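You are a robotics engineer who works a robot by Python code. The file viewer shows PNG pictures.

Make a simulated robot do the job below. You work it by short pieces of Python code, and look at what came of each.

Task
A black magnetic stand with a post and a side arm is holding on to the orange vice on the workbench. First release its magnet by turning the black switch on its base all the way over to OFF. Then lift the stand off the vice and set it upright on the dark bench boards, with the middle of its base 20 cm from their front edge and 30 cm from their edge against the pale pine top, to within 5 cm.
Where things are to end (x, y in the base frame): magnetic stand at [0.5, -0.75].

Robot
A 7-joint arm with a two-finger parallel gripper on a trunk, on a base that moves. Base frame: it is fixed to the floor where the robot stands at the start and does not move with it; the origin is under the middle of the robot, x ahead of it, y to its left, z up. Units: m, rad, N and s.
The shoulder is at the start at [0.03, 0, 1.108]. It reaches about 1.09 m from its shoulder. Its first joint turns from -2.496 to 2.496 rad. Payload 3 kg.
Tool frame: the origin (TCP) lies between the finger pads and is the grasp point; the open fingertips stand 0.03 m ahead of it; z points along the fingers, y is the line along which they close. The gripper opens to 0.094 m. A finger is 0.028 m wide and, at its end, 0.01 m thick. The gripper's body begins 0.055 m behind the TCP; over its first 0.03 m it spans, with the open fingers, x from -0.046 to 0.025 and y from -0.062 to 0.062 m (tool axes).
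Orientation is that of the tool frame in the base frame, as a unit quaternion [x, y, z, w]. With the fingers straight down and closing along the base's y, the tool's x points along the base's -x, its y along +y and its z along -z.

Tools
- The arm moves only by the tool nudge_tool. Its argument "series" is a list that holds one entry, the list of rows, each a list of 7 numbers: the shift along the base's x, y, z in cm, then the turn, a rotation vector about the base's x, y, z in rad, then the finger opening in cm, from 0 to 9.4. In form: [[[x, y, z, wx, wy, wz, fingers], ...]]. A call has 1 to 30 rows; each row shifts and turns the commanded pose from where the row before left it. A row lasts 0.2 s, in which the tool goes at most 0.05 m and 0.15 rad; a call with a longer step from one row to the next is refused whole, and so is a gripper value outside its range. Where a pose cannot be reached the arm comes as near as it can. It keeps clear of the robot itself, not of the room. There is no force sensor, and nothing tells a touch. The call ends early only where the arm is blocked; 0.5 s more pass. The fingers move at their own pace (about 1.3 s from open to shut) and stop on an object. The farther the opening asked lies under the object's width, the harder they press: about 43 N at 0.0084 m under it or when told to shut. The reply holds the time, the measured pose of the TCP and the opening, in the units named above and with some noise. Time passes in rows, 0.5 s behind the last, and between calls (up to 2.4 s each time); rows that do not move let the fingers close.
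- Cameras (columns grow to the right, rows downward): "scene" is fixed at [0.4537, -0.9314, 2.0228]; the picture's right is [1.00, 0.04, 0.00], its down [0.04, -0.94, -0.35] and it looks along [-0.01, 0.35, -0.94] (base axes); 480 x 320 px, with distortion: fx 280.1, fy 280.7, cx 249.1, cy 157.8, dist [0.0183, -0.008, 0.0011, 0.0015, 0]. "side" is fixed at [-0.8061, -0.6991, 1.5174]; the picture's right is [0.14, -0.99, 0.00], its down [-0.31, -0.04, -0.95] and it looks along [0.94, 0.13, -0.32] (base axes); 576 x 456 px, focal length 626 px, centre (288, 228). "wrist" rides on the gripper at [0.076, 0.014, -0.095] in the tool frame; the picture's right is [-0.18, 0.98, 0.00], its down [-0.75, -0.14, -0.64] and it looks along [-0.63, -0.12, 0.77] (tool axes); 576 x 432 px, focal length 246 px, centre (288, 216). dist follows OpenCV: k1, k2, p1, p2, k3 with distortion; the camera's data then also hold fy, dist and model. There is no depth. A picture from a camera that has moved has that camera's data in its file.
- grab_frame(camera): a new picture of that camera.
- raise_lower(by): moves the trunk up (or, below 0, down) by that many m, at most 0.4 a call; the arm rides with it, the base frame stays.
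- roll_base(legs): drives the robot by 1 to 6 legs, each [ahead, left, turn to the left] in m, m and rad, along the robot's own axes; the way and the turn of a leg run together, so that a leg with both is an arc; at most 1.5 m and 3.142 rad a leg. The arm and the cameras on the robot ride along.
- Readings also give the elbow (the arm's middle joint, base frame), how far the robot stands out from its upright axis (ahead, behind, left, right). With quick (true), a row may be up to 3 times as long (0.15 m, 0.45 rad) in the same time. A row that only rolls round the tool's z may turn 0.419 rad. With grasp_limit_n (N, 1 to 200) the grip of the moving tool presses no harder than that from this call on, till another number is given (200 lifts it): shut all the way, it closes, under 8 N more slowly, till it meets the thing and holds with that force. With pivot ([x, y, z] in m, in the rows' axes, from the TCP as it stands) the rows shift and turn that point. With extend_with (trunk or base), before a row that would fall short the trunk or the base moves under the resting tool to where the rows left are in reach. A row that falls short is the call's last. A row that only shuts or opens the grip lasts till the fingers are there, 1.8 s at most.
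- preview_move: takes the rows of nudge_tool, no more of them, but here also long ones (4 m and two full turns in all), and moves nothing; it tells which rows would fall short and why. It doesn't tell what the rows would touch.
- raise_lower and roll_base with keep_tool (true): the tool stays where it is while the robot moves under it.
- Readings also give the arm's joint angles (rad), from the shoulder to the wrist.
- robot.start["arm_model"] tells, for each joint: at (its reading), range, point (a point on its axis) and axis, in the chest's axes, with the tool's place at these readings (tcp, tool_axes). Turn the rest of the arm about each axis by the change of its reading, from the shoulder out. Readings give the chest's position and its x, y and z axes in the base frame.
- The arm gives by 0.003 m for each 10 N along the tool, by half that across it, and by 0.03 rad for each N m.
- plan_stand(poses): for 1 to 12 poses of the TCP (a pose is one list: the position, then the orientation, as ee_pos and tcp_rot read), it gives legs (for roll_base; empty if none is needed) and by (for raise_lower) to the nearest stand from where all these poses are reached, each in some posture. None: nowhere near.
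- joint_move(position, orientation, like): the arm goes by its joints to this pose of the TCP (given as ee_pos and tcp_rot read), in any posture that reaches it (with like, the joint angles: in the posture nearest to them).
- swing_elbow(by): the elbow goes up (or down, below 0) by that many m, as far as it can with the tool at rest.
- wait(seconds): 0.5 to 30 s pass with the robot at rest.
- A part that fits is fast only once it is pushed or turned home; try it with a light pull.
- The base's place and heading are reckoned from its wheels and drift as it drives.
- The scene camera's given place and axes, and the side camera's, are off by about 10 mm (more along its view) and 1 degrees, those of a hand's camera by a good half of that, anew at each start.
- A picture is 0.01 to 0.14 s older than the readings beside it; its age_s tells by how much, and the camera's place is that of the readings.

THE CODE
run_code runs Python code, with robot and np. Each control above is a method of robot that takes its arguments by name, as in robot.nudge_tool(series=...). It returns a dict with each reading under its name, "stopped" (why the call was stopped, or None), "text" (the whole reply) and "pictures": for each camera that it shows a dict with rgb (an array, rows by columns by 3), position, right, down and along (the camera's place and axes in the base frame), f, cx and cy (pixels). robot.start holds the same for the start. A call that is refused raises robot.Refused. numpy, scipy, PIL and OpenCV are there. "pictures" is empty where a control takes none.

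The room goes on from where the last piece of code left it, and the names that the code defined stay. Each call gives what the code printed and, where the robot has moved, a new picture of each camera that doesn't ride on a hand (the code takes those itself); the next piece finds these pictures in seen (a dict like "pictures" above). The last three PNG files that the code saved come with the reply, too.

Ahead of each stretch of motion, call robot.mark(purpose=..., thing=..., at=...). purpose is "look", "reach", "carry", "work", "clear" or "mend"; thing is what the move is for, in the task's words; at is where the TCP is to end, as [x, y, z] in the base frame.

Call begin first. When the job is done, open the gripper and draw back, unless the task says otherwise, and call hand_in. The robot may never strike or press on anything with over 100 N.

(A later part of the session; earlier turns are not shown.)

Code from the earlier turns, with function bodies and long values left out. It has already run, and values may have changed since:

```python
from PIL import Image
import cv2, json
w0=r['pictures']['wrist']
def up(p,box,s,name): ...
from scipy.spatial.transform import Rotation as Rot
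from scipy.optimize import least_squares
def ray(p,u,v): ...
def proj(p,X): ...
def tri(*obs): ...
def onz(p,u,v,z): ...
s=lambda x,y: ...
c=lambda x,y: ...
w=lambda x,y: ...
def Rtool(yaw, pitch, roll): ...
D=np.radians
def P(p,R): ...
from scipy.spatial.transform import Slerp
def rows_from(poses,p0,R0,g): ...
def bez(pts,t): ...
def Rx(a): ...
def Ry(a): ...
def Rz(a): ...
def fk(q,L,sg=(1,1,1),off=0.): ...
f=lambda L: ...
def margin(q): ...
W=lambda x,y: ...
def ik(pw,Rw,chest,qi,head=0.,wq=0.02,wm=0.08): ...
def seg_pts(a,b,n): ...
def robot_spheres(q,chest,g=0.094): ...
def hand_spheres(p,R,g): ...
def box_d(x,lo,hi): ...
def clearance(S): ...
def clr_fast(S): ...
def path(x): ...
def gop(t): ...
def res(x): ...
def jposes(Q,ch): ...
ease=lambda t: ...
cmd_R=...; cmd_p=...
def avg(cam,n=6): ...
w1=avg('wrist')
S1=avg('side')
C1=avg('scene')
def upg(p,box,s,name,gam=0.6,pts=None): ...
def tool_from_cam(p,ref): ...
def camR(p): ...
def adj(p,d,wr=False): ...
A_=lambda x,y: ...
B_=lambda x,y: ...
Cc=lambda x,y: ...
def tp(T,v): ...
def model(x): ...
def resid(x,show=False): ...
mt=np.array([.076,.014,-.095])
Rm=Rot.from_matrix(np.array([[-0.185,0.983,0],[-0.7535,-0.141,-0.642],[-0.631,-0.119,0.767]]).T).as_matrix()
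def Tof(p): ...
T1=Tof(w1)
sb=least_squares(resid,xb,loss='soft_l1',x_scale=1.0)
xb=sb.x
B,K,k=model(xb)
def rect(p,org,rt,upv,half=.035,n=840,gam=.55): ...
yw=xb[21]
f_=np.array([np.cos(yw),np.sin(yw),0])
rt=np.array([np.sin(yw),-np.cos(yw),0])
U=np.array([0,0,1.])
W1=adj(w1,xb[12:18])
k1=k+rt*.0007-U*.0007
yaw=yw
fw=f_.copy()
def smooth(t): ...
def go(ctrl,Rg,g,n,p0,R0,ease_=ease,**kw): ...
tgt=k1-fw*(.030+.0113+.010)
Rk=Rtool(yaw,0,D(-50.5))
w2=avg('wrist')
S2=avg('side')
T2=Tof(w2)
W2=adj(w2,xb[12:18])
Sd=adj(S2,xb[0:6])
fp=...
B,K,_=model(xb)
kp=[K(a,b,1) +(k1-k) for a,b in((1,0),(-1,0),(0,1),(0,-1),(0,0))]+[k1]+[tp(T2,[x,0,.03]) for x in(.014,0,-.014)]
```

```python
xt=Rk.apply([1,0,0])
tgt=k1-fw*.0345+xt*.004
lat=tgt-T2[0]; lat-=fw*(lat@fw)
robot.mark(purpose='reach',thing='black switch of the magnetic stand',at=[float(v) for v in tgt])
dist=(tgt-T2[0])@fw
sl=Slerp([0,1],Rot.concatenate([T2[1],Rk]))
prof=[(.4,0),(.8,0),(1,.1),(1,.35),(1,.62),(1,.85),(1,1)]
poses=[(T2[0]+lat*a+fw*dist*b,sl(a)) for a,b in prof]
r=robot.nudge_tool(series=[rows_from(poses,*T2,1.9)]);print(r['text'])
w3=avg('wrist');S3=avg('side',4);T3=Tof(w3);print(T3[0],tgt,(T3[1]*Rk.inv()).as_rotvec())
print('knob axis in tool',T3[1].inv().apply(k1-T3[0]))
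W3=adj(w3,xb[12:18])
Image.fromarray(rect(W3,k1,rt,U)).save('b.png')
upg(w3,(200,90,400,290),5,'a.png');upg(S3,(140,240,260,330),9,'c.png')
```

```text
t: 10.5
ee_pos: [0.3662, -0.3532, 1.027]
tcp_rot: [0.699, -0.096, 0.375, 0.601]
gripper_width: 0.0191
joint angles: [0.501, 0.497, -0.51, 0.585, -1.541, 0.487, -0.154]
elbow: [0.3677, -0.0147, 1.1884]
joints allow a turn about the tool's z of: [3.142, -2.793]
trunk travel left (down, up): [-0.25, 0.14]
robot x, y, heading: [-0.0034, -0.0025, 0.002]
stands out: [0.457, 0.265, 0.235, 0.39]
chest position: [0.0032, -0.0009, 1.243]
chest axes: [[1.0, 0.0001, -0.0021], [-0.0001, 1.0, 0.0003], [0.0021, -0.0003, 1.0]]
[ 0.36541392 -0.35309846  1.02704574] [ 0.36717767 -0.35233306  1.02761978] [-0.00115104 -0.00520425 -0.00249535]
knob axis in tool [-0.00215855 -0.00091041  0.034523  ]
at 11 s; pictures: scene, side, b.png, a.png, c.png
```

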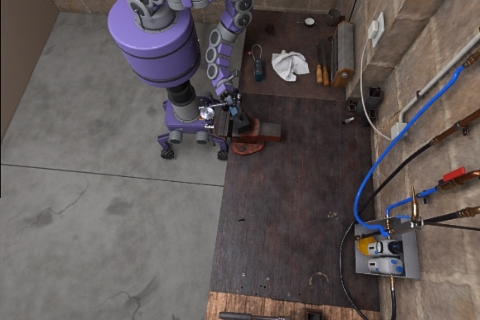

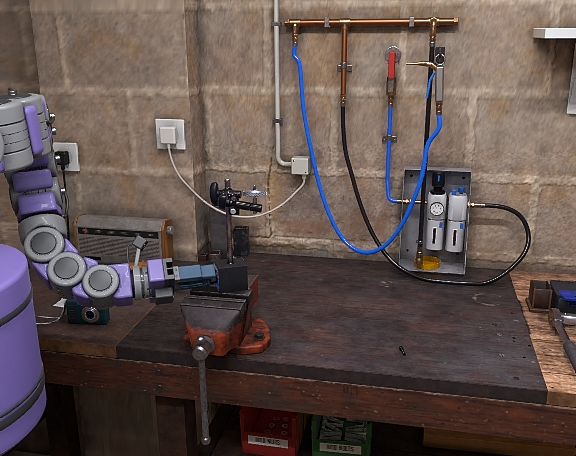

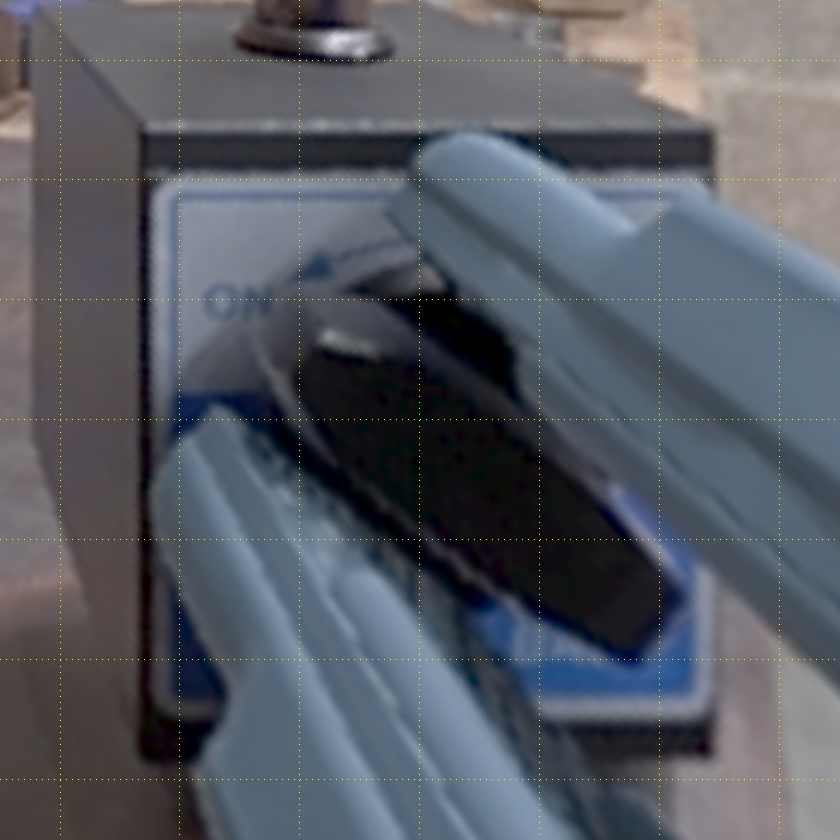

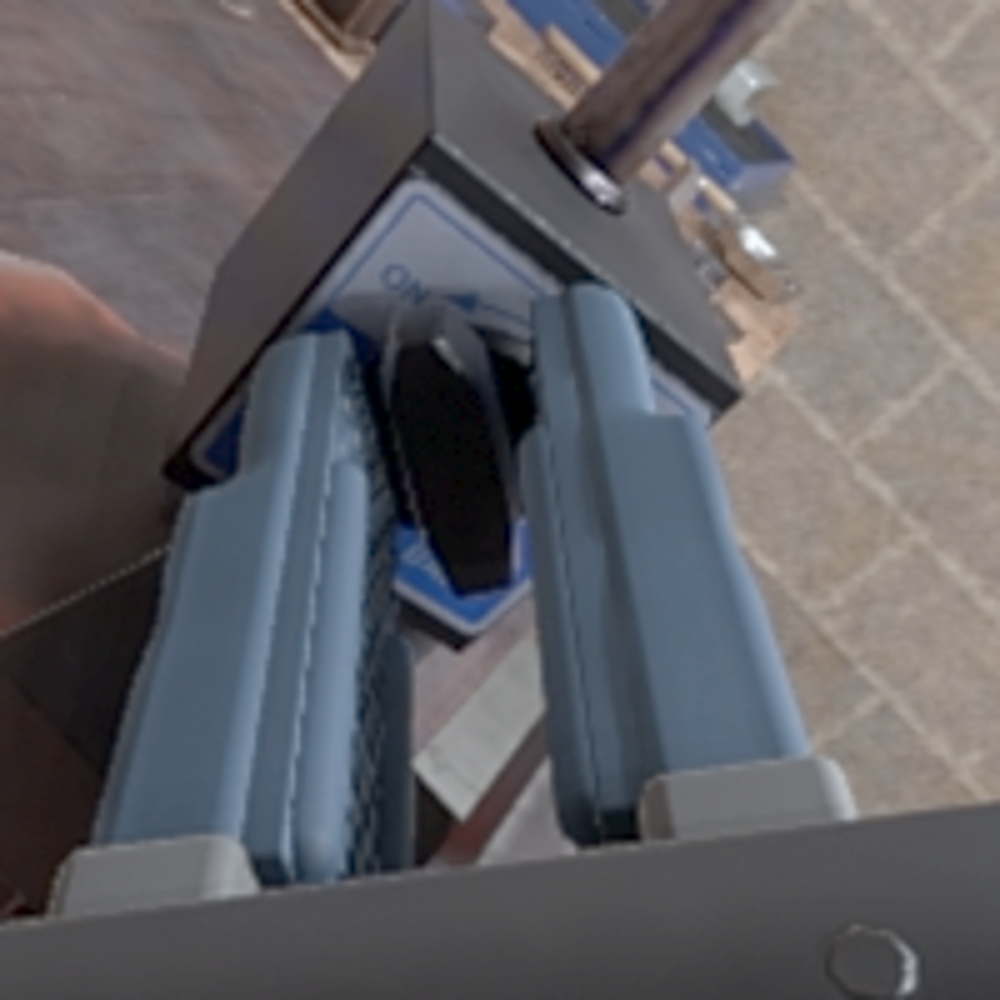

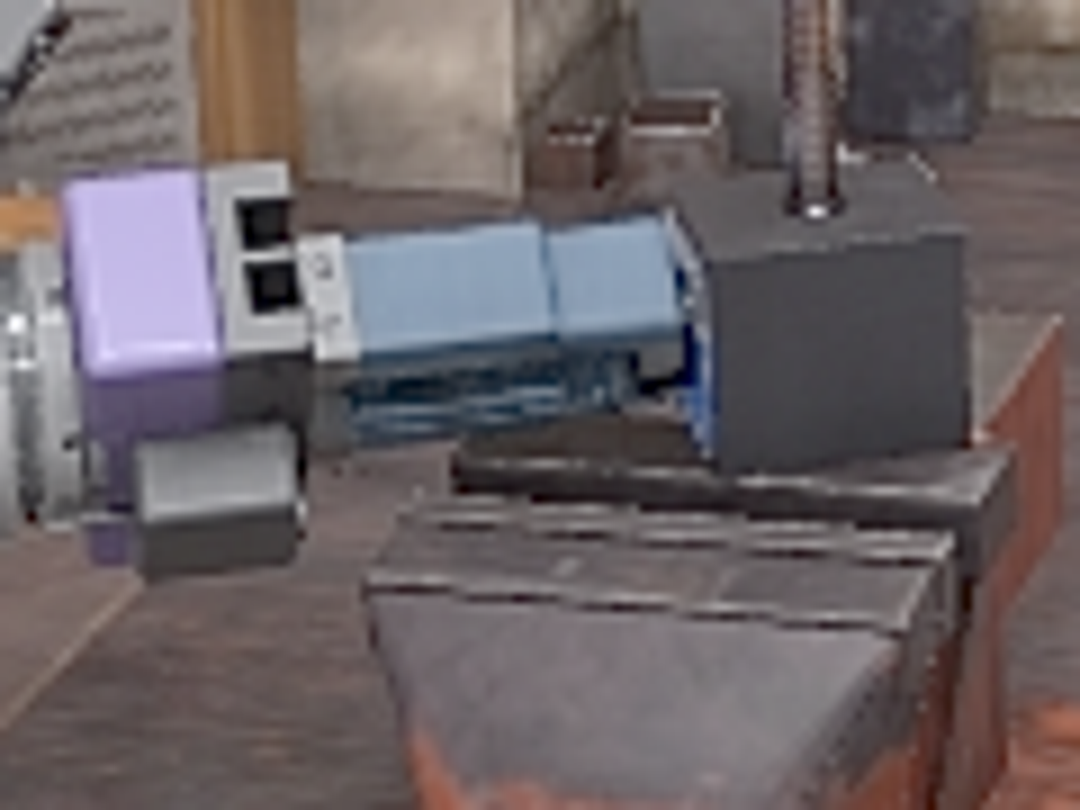

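```python
k2=k1+rt*.0005+U*.0002
robot.mark(purpose='work',thing='black switch of the magnetic stand',at=[float(v) for v in T3[0]])
r=robot.nudge_tool(series=[[[0,0,0,0,0,0,0]]]);print(r['gripper_width'],r['ee_pos'],r['stopped'])
def turn(deg,n,piv):
    a=np.diff([ease(t) for t in np.linspace(0,1,n+1)])*D(deg)
    rows=[[0,0,0]+[float(v) for v in fw*x]+[0] for x in a]
    r=robot.nudge_tool(series=[rows],pivot=[float(v) for v in piv]);print(r['text']);return r
def roll_of(T):
    x=T[1].apply([1,0,0]);return np.degrees(np.arctan2(x@rt,x[2]))
if 0.006<r['gripper_width']<0.014:
    r=turn(88,14,k2-T3[0])
    w4=avg('wrist');S4=avg('side',4);T4=Tof(w4);print(T4[0],roll_of(T4),'knob axis in tool',T4[1].inv().apply(k2-T4[0]))
    W4=adj(w4,xb[12:18])
    Image.fromarray(rect(W4,k2,rt,U)).save('b.png')
    upg(w4,(200,90,400,290),5,'a.png');upg(S4,(140,160,290,330),6,'c.png')
```

```text
0.0125 [0.3664, -0.3533, 1.0277] None
t: 14.2
ee_pos: [0.3635, -0.3545, 1.027]
tcp_rot: [0.437, -0.555, 0.686, 0.176]
gripper_width: 0.0124
joint angles: [0.511, 0.497, -0.532, 0.586, -1.511, 0.476, 1.382]
elbow: [0.3681, -0.0081, 1.1894]
joints allow a turn about the tool's z of: [1.571, -4.363]
trunk travel left (down, up): [-0.25, 0.14]
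robot x, y, heading: [-0.0034, -0.0025, 0.002]
stands out: [0.453, 0.265, 0.235, 0.391]
chest position: [0.0024, -0.0014, 1.2417]
chest axes: [[1.0, -0.0001, -0.0017], [0.0001, 1.0, 0.0006], [0.0017, -0.0006, 1.0]]
[ 0.36139536 -0.35454432  1.02843163] 37.54184139234299 knob axis in tool [-0.00440503 -0.0003363   0.03481845]
at 14 s; pictures: scene, side, b.png, a.png, c.png
```

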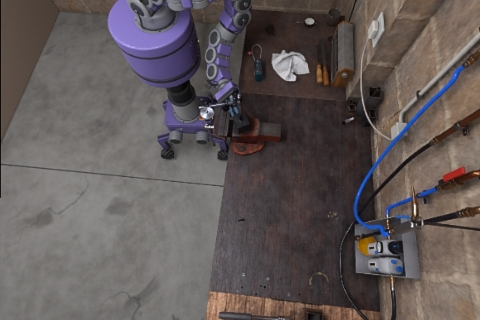

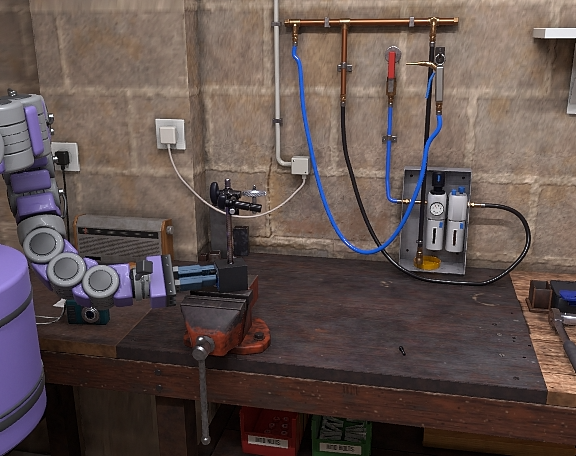

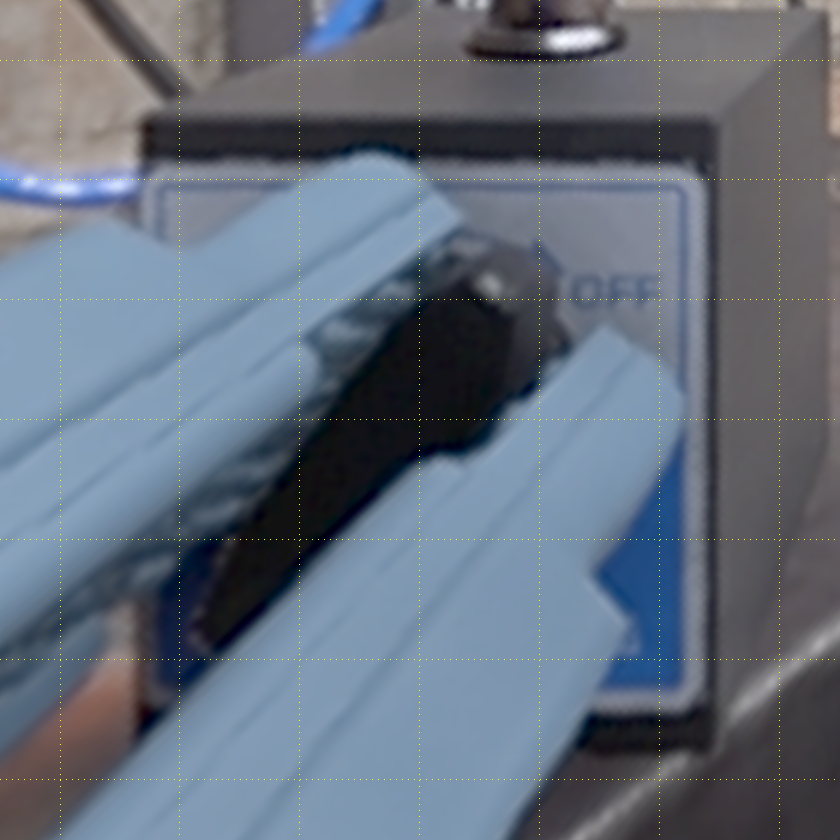

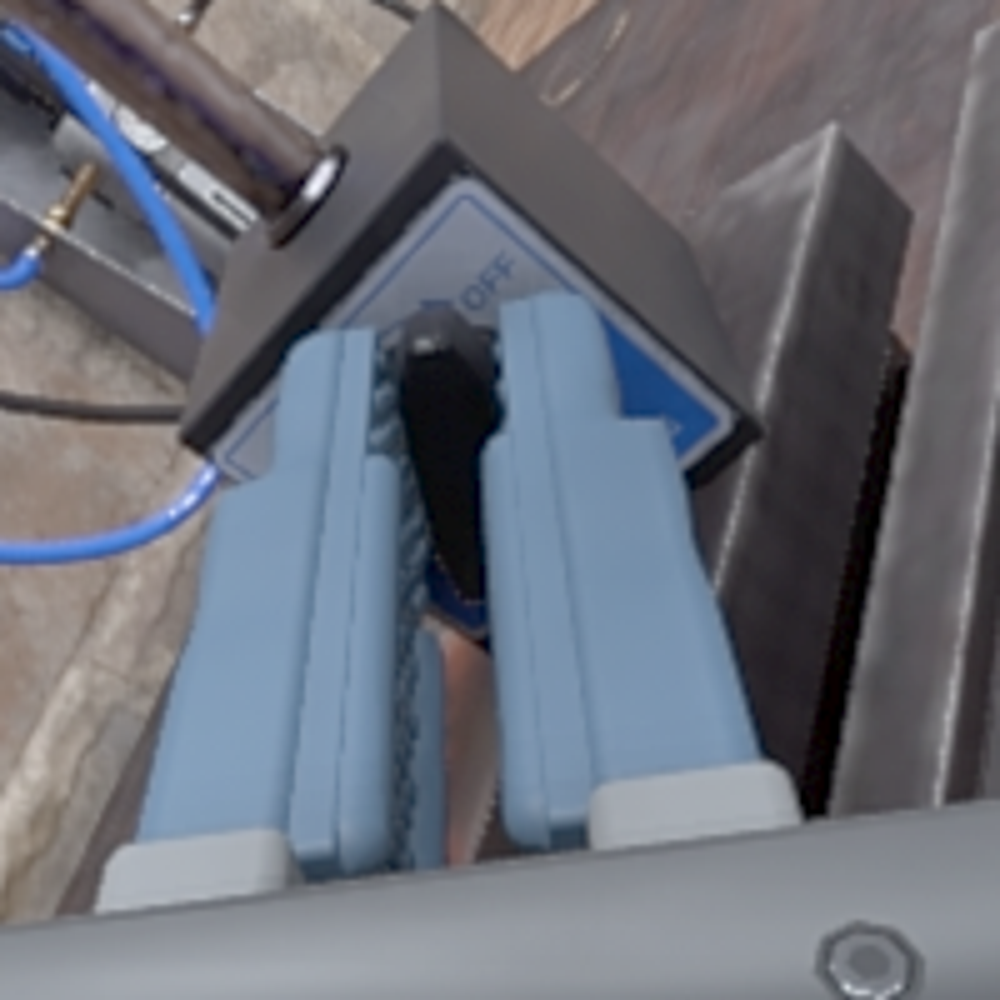

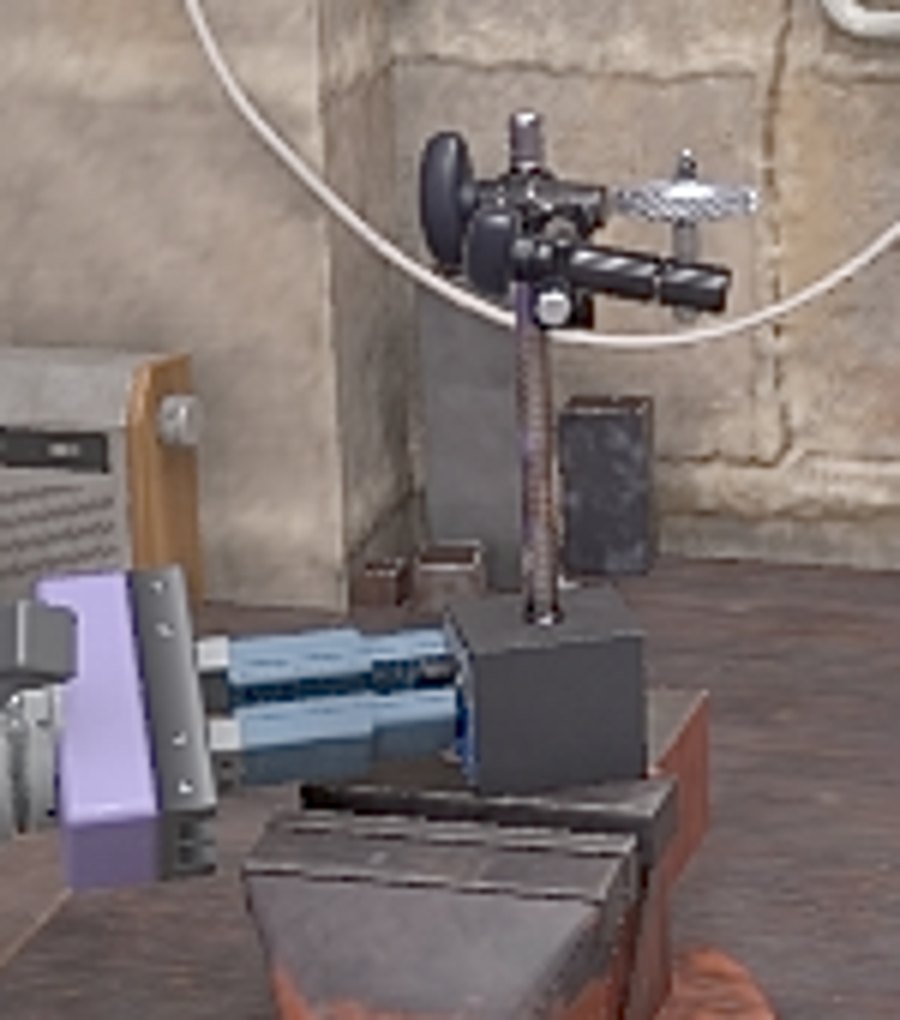

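```python
def shift(pa,pb,box):
    a=cv2.cvtColor(pa['rgb'],cv2.COLOR_RGB2GRAY).astype(np.float32);b=cv2.cvtColor(pb['rgb'],cv2.COLOR_RGB2GRAY).astype(np.float32)
    t=a[box[1]:box[3],box[0]:box[2]]
    M=np.array([[1,0,box[0]],[0,1,box[1]]],np.float32)
    _,M=cv2.findTransformECC(t,b,M,cv2.MOTION_TRANSLATION,(3,100,1e-5),None,1)
    return (M[:,2]-box[:2]).round(2)
disc_box=(243,188,268,198);top_box=(209,177,240,208)
print(shift(S1,S4,disc_box),shift(S1,S4,top_box))
r=turn(13,5,-T4[1].apply([.0028,0,0]))
w5=avg('wrist');S5=avg('side',4);T5=Tof(w5);print(T5[0],roll_of(T5),'knob axis in tool',T5[1].inv().apply(k2-T5[0]))
print(shift(S1,S5,disc_box),shift(S1,S5,top_box))
W5=adj(w5,xb[12:18])
Image.fromarray(rect(W5,k2,rt,U)).save('b.png')
upg(w5,(200,90,400,290),5,'a.png');upg(S5,(140,160,290,330),6,'c.png')
```

```text
[-0.83  0.16] [-0.18 -0.09]
t: 15.6
ee_pos: [0.3634, -0.3547, 1.0265]
tcp_rot: [0.371, -0.602, 0.701, 0.097]
gripper_width: 0.0124
joint angles: [0.503, 0.496, -0.517, 0.588, -1.536, 0.482, 1.616]
elbow: [0.3683, -0.0136, 1.1853]
joints allow a turn about the tool's z of: [1.396, -4.538]
trunk travel left (down, up): [-0.25, 0.14]
robot x, y, heading: [-0.0035, -0.0025, 0.002]
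stands out: [0.456, 0.265, 0.235, 0.391]
chest position: [0.0025, -0.0014, 1.242]
chest axes: [[1.0, 0.0, -0.0018], [0.0, 1.0, 0.0006], [0.0018, -0.0006, 1.0]]
[ 0.36109501 -0.35509281  1.02732849] 50.470707076629765 knob axis in tool [-0.00385512 -0.0006127   0.03446121]
[-0.68 -0.24] [-0.05 -0.11]
at 16 s; pictures: scene, side, b.png, a.png, c.png
```

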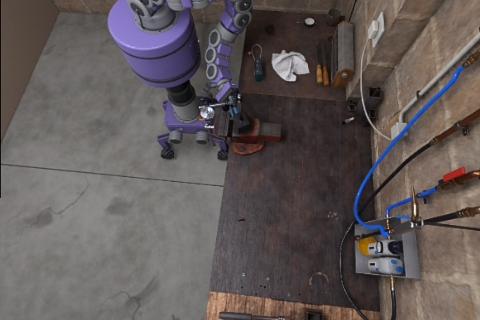

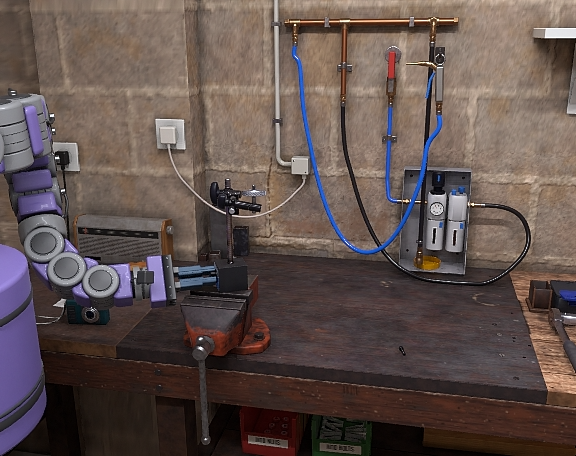

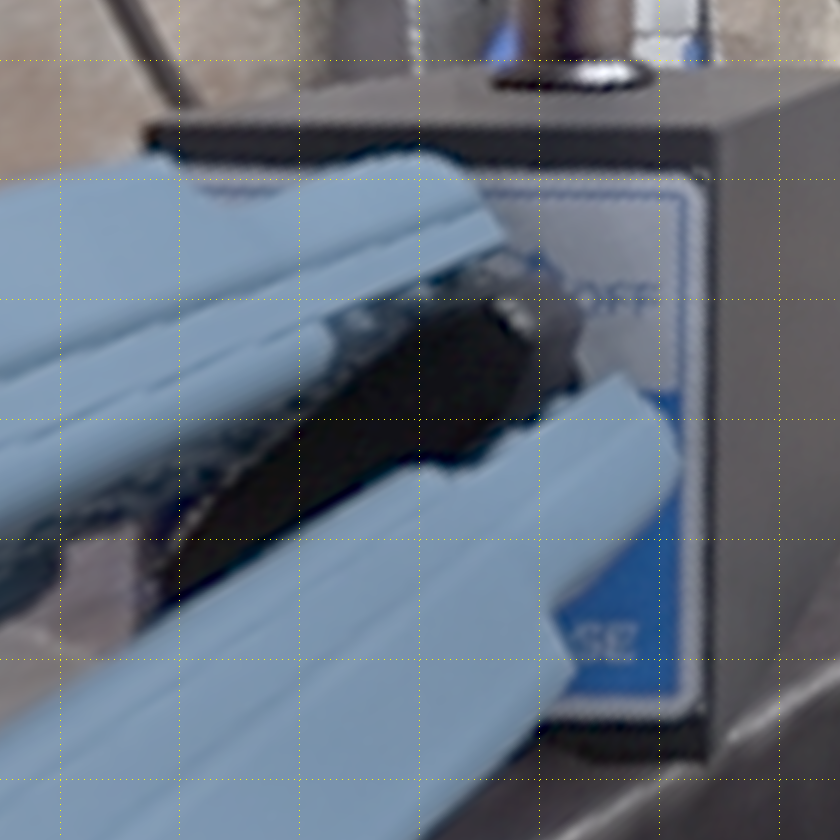

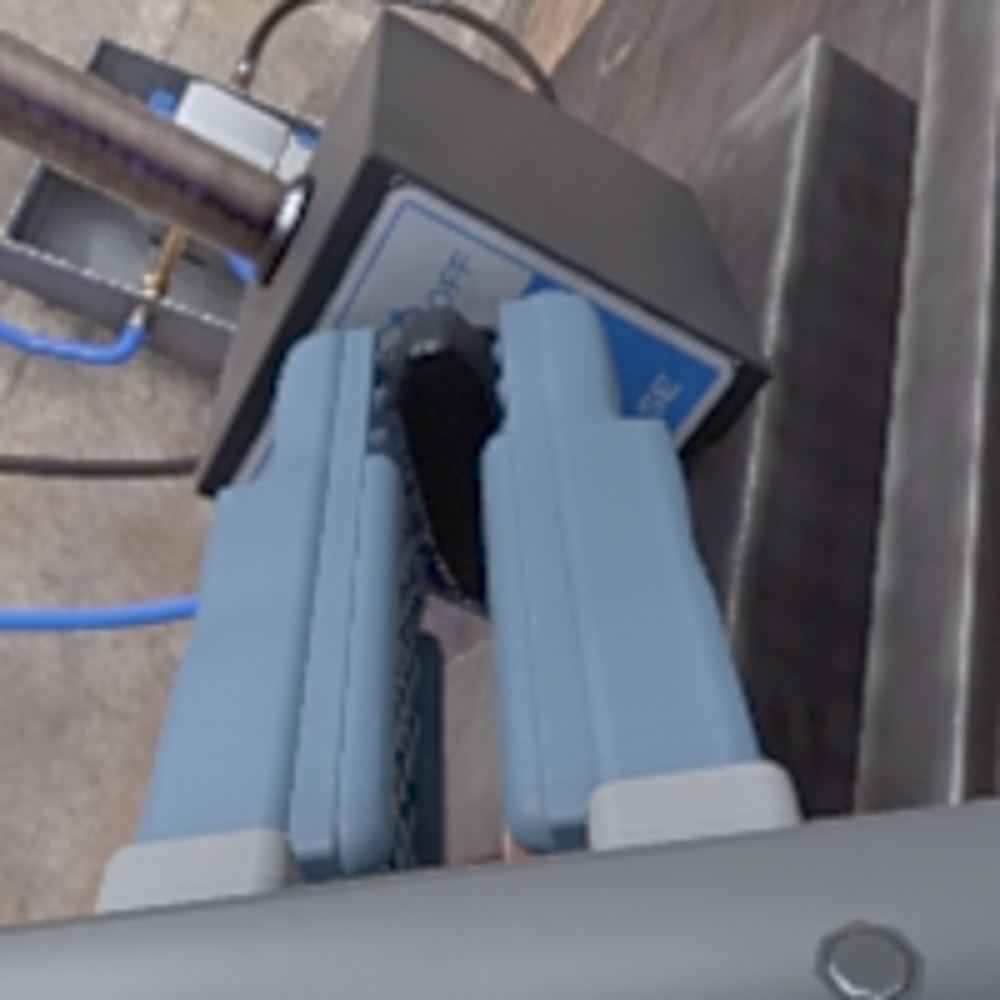

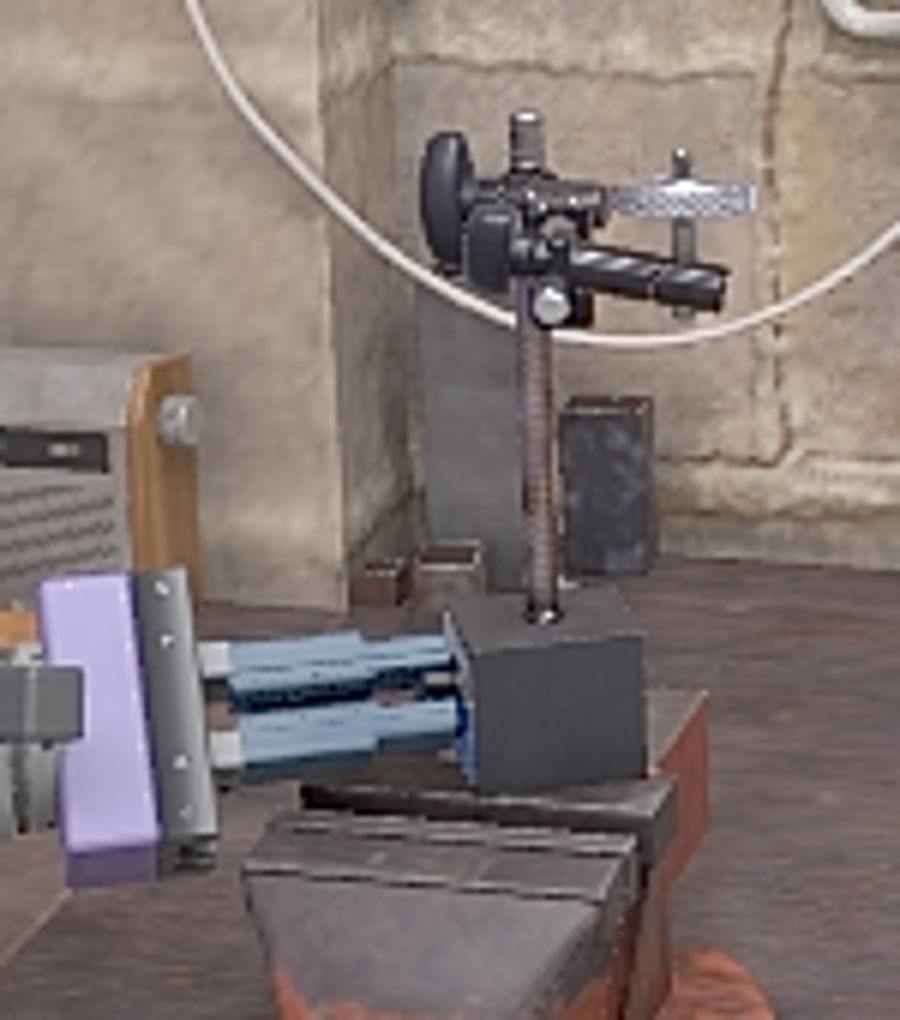

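```python
r=turn(3,2,-T5[1].apply([.0028,0,0]))
w6=avg('wrist');S6=avg('side',4);T6=Tof(w6);print(T6[0],roll_of(T6),'knob axis in tool',T6[1].inv().apply(k2-T6[0]))
print(shift(S5,S6,disc_box),shift(S5,S6,top_box))
def rot_between(pa,pb,poly):
    a=cv2.cvtColor(pa['rgb'],cv2.COLOR_RGB2GRAY).astype(np.float32);b=cv2.cvtColor(pb['rgb'],cv2.COLOR_RGB2GRAY).astype(np.float32)
    m=np.zeros(a.shape,np.uint8);cv2.fillPoly(m,[np.array(poly,np.int32)],255)
    M=np.eye(2,3,dtype=np.float32)
    _,M=cv2.findTransformECC(a,b,M,cv2.MOTION_EUCLIDEAN,(3,200,1e-6),m,3)
    return np.degrees(np.arctan2(M[1,0],M[0,0]))
W6=adj(w6,xb[12:18])
Image.fromarray(rect(W6,k2,rt,U)).save('b.png')
upg(w6,(200,90,400,290),5,'a.png');upg(S6,(140,160,290,330),6,'c.png')
```

```text
t: 16.4
ee_pos: [0.3618, -0.3554, 1.0265]
tcp_rot: [0.354, -0.614, 0.701, 0.078]
gripper_width: 0.0124
joint angles: [0.504, 0.496, -0.52, 0.588, -1.531, 0.478, 1.667]
elbow: [0.3674, -0.0104, 1.1893]
joints allow a turn about the tool's z of: [1.222, -4.538]
trunk travel left (down, up): [-0.25, 0.14]
robot x, y, heading: [-0.0034, -0.0025, 0.002]
stands out: [0.455, 0.265, 0.235, 0.391]
chest position: [0.0026, -0.0016, 1.242]
chest axes: [[1.0, 0.0, -0.0019], [0.0, 1.0, 0.0008], [0.0019, -0.0008, 1.0]]
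[ 0.36231479 -0.35527731  1.02682985] 53.48407832467359 knob axis in tool [-0.00278754 -0.00030644  0.03379505]
[-0.5   0.38] [-0.28 -0.01]
at 16 s; pictures: scene, side, b.png, a.png, c.png
```

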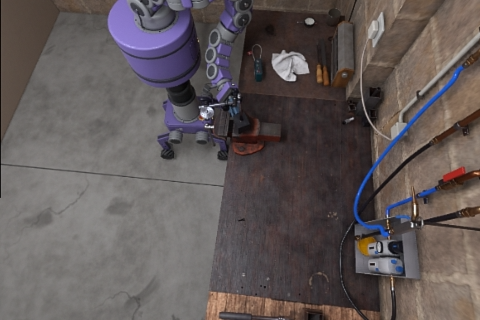

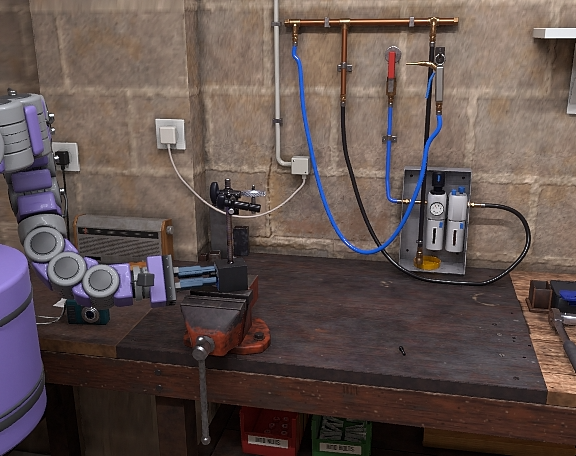

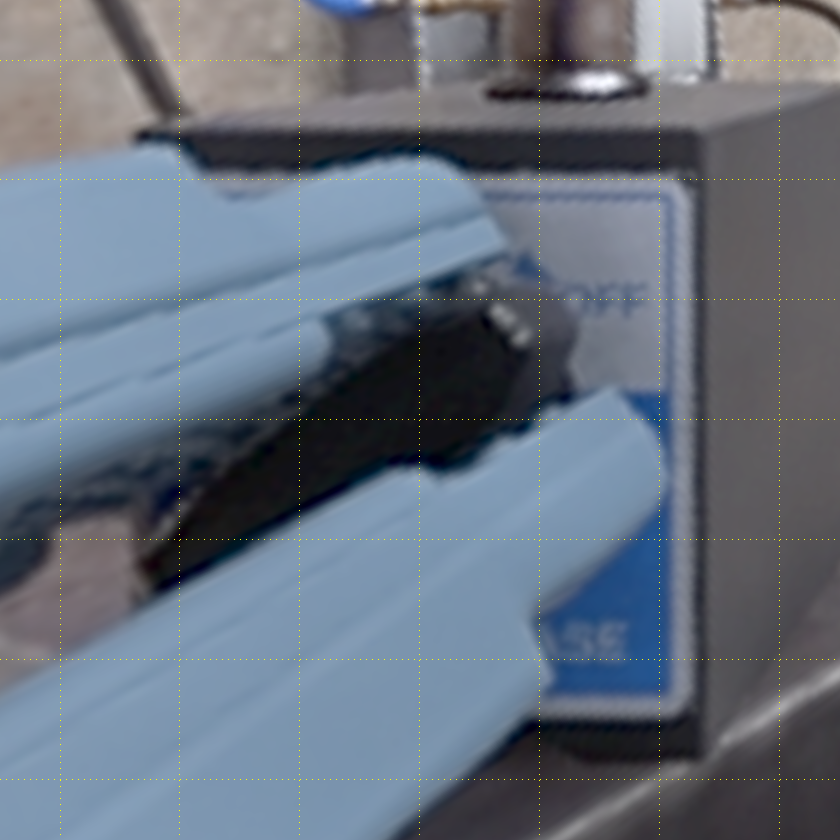

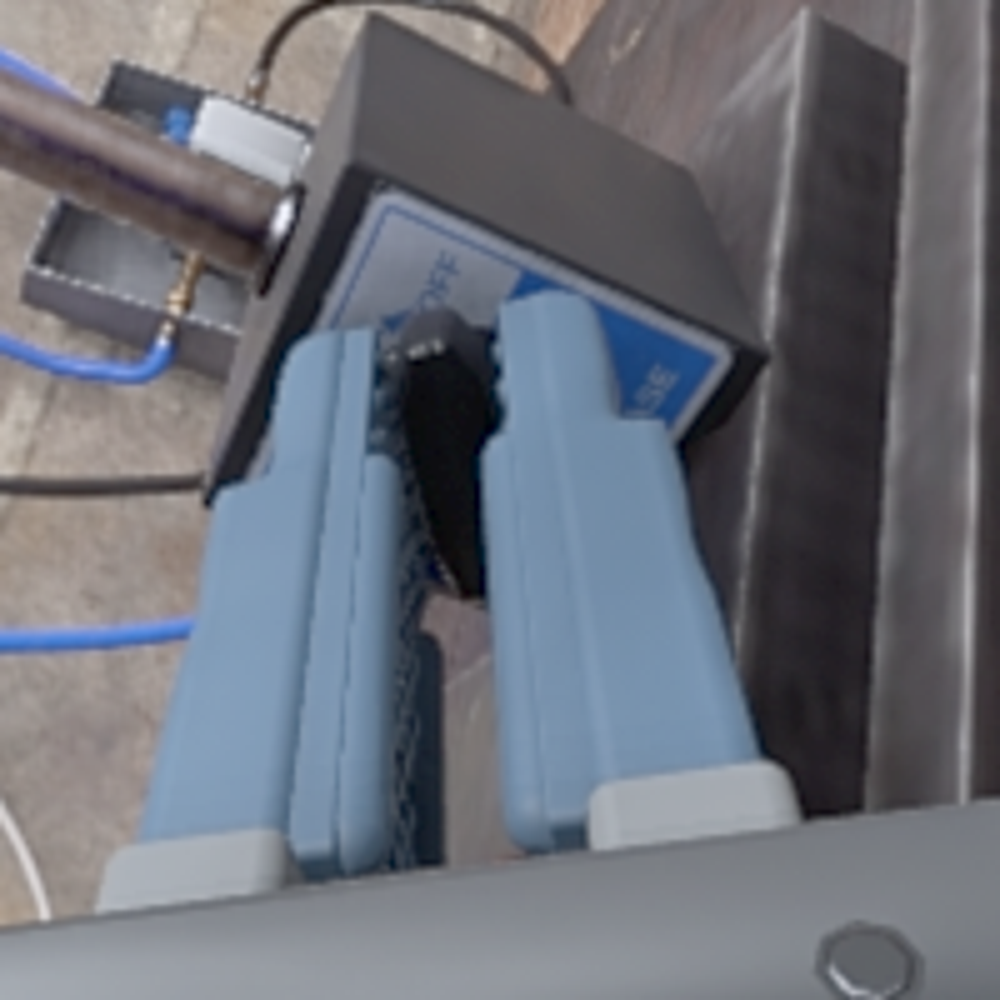

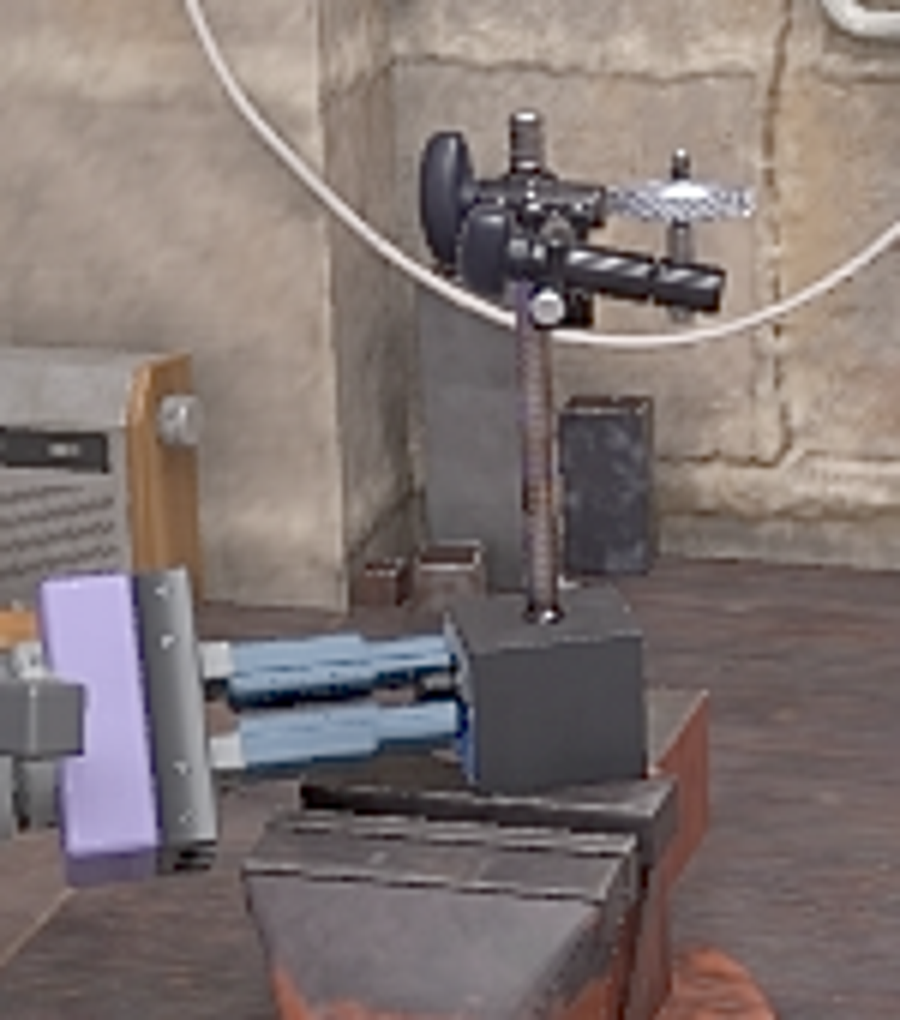

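```python
r=turn(4,2,-T6[1].apply([.0028,0,0]))
w7=avg('wrist');S7=avg('side',4);T7=Tof(w7);print(T7[0],roll_of(T7),'knob axis in tool',T7[1].inv().apply(k2-T7[0]))
print(shift(S6,S7,disc_box),shift(S6,S7,top_box))
W7=adj(w7,xb[12:18])
Image.fromarray(rect(W7,k2,rt,U)).save('b.png')
upg(w7,(200,90,400,290),5,'a.png');upg(S7,(140,160,290,330),6,'c.png')
```

```text
t: 17.1
ee_pos: [0.36, -0.356, 1.0272]
tcp_rot: [0.337, -0.622, 0.705, 0.056]
gripper_width: 0.0122
joint angles: [0.511, 0.496, -0.527, 0.588, -1.524, 0.478, 1.728]
elbow: [0.3662, -0.0107, 1.1905]
joints allow a turn about the tool's z of: [1.222, -4.712]
trunk travel left (down, up): [-0.25, 0.14]
robot x, y, heading: [-0.0034, -0.0025, 0.002]
stands out: [0.453, 0.265, 0.235, 0.391]
chest position: [0.0012, -0.0011, 1.2425]
chest axes: [[1.0, -0.0001, -0.0011], [0.0001, 1.0, 0.0006], [0.0011, -0.0006, 1.0]]
[ 0.3598143  -0.35552578  1.02764119] 56.979457101329864 knob axis in tool [-0.00524596 -0.00066737  0.03457506]
Traceback (most recent call last):
  File "code21", line 4, in <module>
    print(shift(S6,S7,disc_box),shift(S6,S7,top_box))
          ~~~~~^^^^^^^^^^^^^^^^
  File "code19", line 6, in shift
    _,M=cv2.findTransformECC(t,b,M,cv2.MOTION_TRANSLATION,(3,100,1e-5),None,1)
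        ~~~~~~~~~~~~~~~~~~~~^^^^^^^^^^^^^^^^^^^^^^^^^^^^^^^^^^^^^^^^^^^^^^^^^^
cv2.error: OpenCV(4.12.0) /io/opencv/modules/video/src/ecc.cpp:589: error: (-7:Iterations do not converge) The algorithm stopped before its convergence. The correlation is going to be minimized. Images may be uncorrelated or non-overlapped in function 'findTransformECC'
at 17 s; pictures: scene, side
```

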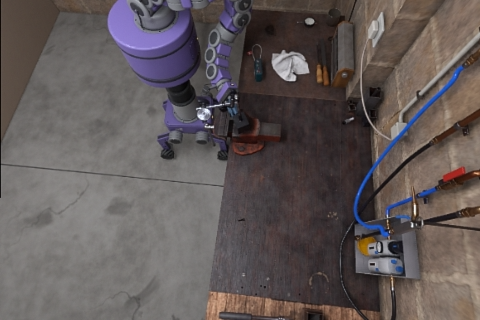

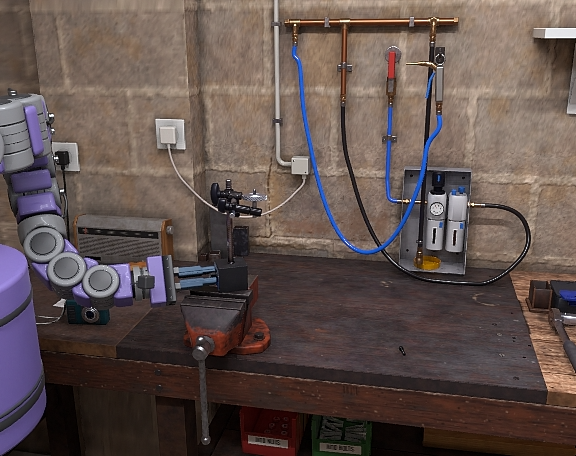

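```python
W7=adj(w7,xb[12:18])
Image.fromarray(rect(W7,k2,rt,U)).save('b.png')
upg(w7,(200,90,400,290),5,'a.png');upg(S7,(140,160,290,330),6,'c.png')
```

```text
at 17 s; pictures: b.png, a.png, c.png
```

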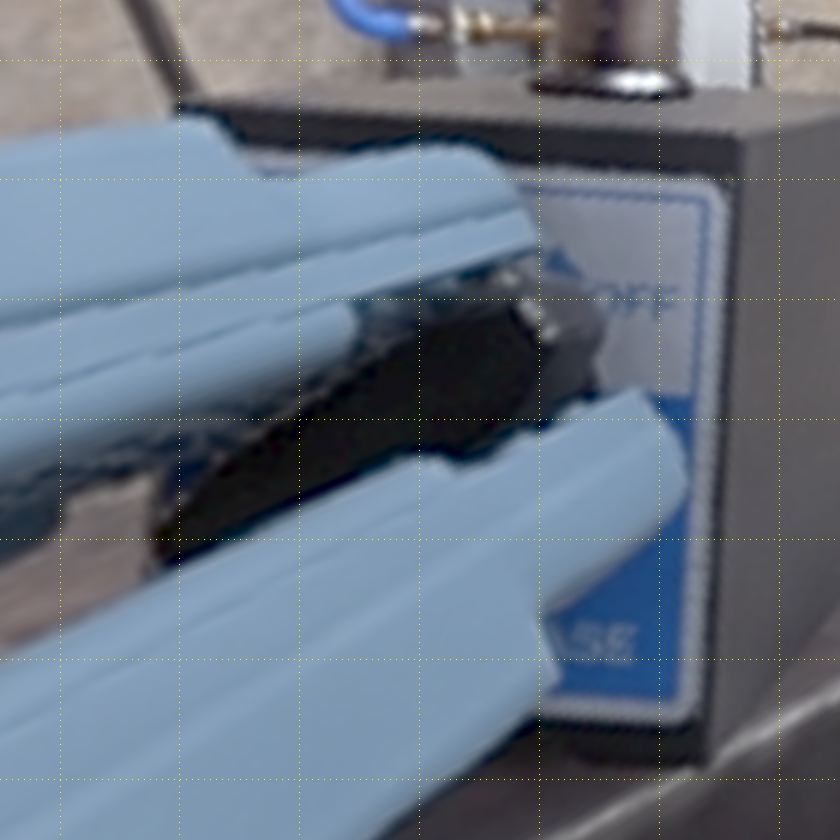

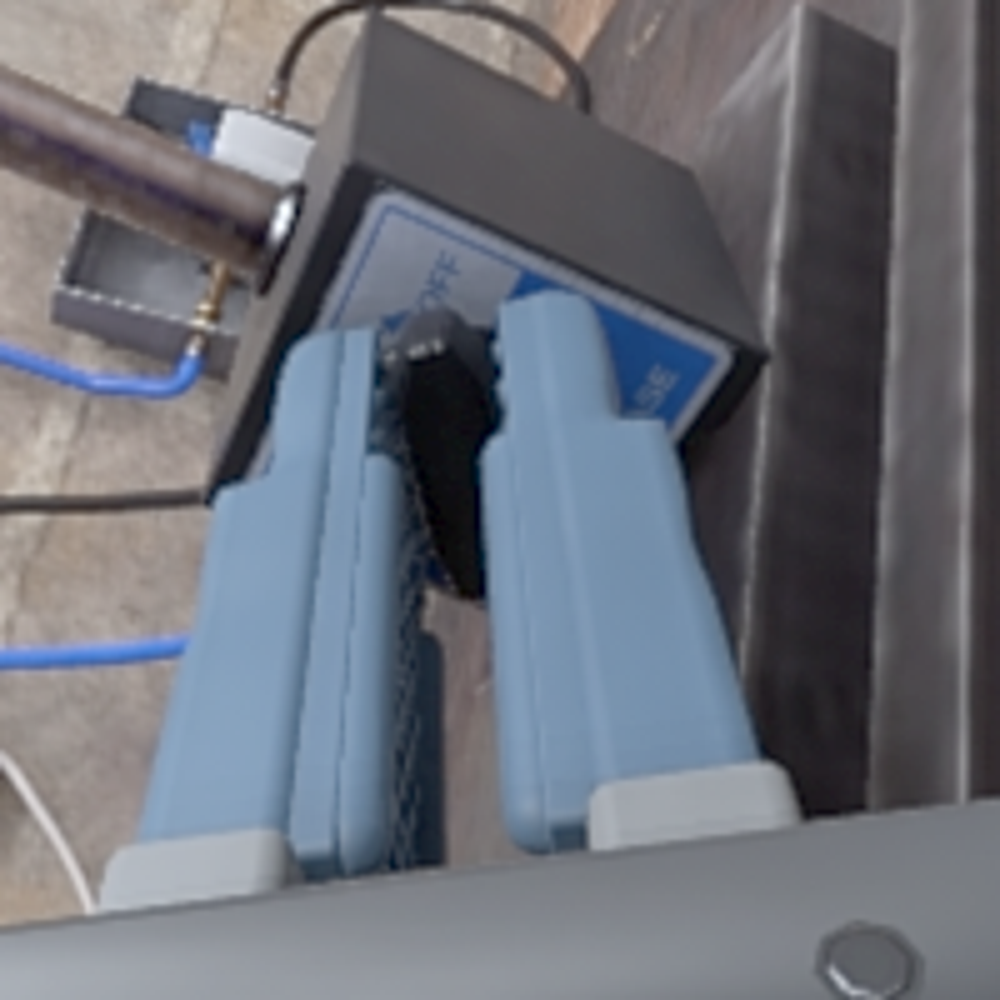

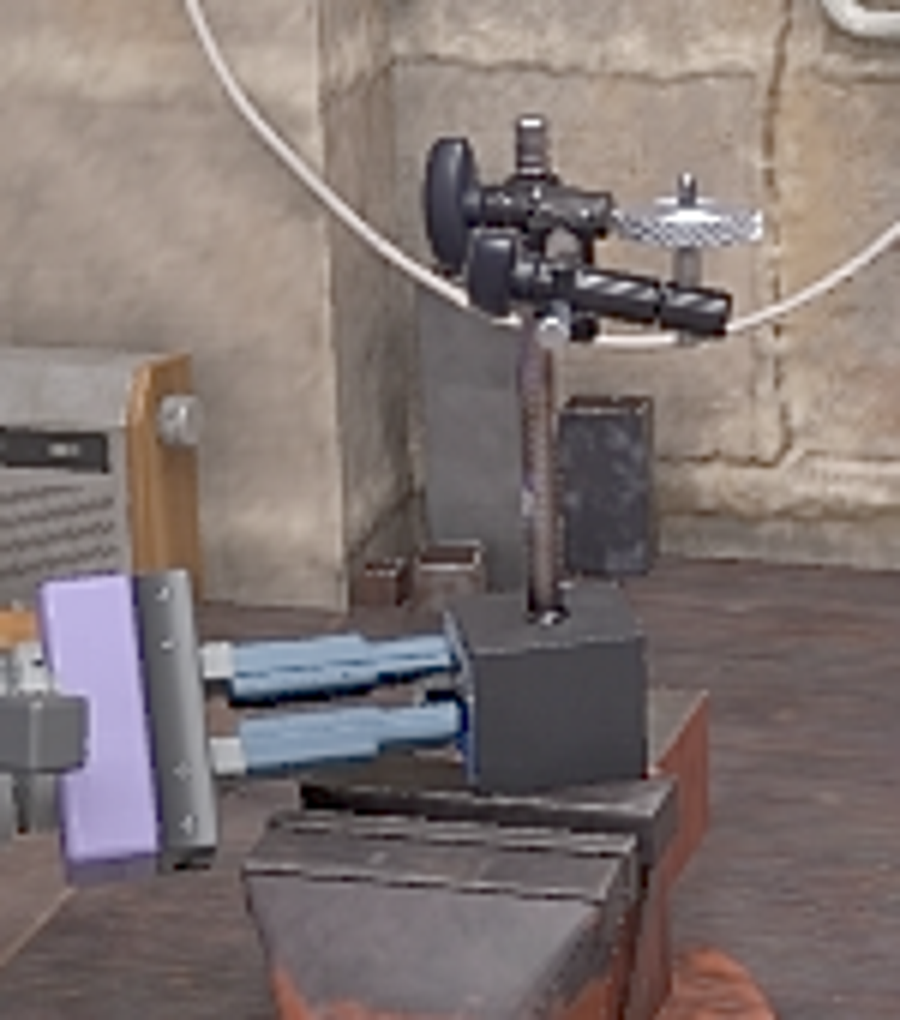

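```python
Sd=adj(S1,xb[0:6]);Cd=adj(C1,xb[6:12])
o=xb[18:21].copy()
def loc(X): d=np.array(X)-o; return np.array([d@rt,d@fw,d[2]]).round(4)
print('clamp knob',loc(tri((Sd,214,193.2),(Cd,)+c(390,218)[1:])[0]),'post top',loc(tri((Sd,)+s(338,150)[1:],(Cd,)+c(413,255)[1:])[0]),'post bot',loc(tri((Sd,)+s(352,568)[1:],(Cd,)+c(430,412)[1:])[0]))
def hand_pts(g):
    P_=[]
    for sy in(-1,1):
        for x in(-.014,.014):
            for t,z in((0,.03),(.01,.03),(.015,.003),(0,.003),(.018,-.02),(.018,-.05)): P_.append([x,sy*(g/2+t),z])
        for x in np.linspace(-.02,.025,4):
            for y in(.03,.045,.062): P_+= [[x,sy*y,-.055],[x,sy*y,-.085]]
        P_+=[[-.046,sy*.025,-.055],[-.046,sy*.025,-.09]]
    return np.array(P_)
jd=np.array([np.cos(D(-5)),np.sin(D(-5)),0]);jl=np.array([-jd[1],jd[0],0]);jc=xb[30:33]
def vice_clear(p,R,g):
    X=p+R.apply(hand_pts(g))-jc; Y=np.stack([X@jd,X@jl,X[:,2]],1)
    return np.linalg.norm(np.maximum(np.maximum(np.array([-.075,-.125,-.2])-Y,Y-np.array([.2,0,0])),0),axis=1).min()
def Pl(a,b,c_): return o+rt*a+fw*b+U*c_
PITCH=D(25)
# level (back to the pose of the previous check), open, draw off, roll level / pitch / open wide
p_lv=T7[0]+(T6[0]-T7[0])*.6; R_lv=Rot.from_rotvec(fw*D(-3.3))*T7[1]
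print(loc(p_lv))
l0=loc(p_lv)
keys=[(l0[0],-.040,l0[2],54,0,1.9),(l0[0],-.048,l0[2]+.001,54,0,1.9),(.002,-.053,.036,50,1.5,1.9),(.001,-.055,.040,44,4,2.2),(0,-.056,.043,37,7,3.0),(0,-.056,.045,30,10.5,4.0),(0,-.055,.046,23,14,5.2),(0,-.054,.046,16,17.5,6.4),(0,-.052,.046,9.5,21,7.5),(0,-.049,.045,4,23.5,7.5),(0,-.046,.045,0,25,7.5)]
tr=[(Pl(*kk[:3]),Rtool(yaw,D(kk[4]),D(kk[3]))) for kk in keys];tg=[kk[5] for kk in keys]
print([round(vice_clear(p,R,g/100),3) for (p,R),g in zip(tr,tg)])
Rg=Rtool(yaw,PITCH,0);pg=Pl(0,.027,.036)
print('grasp clear',vice_clear(pg,Rg,.075),'camera',loc(pg+Rg.apply(mt)))
rowsA=rows_from([(p_lv,R_lv)]+tr,*T7,[0]+tg);a=np.array(rowsA);print(np.linalg.norm(a[:,3:6],axis=1).round(3))
print(robot.preview_move(series=[rowsA+rows_from([(pg,Rg),(pg+[0,0,.025],Rg),(pg+[.01,-.06,.05],Rg),(pg+[.05,-.2,.04],Rg)],*tr[-1],7.5)])['text'])
```

```text
clamp knob [ 0.0038 -0.0003  0.2059] post top [0.0034 0.0313 0.2281] post bot [-0.      0.0276  0.054 ]
[ 0.0042 -0.0341  0.0305]
[np.float64(0.001), np.float64(0.003), np.float64(0.009), np.float64(0.013), np.float64(0.014), np.float64(0.014), np.float64(0.014), np.float64(0.014), np.float64(0.016), np.float64(0.018), np.float64(0.021)]
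grasp clear 0.011562477537206073 camera [ 0.014 -0.027  0.145]
[0.058 0.011 0.    0.075 0.113 0.133 0.137 0.137 0.137 0.129 0.105 0.075]
would fall short: row 7, 8, 9, 10, 11, 12, 13 (row 7: joint 4 at its end (1 is at the shoulder); short by 0.003 m and 0.07 rad; another posture of the arm reaches the last pose; with extend_with the robot looks for a place from which the rows are in reach)
at 17 s; pictures: scene, side
```

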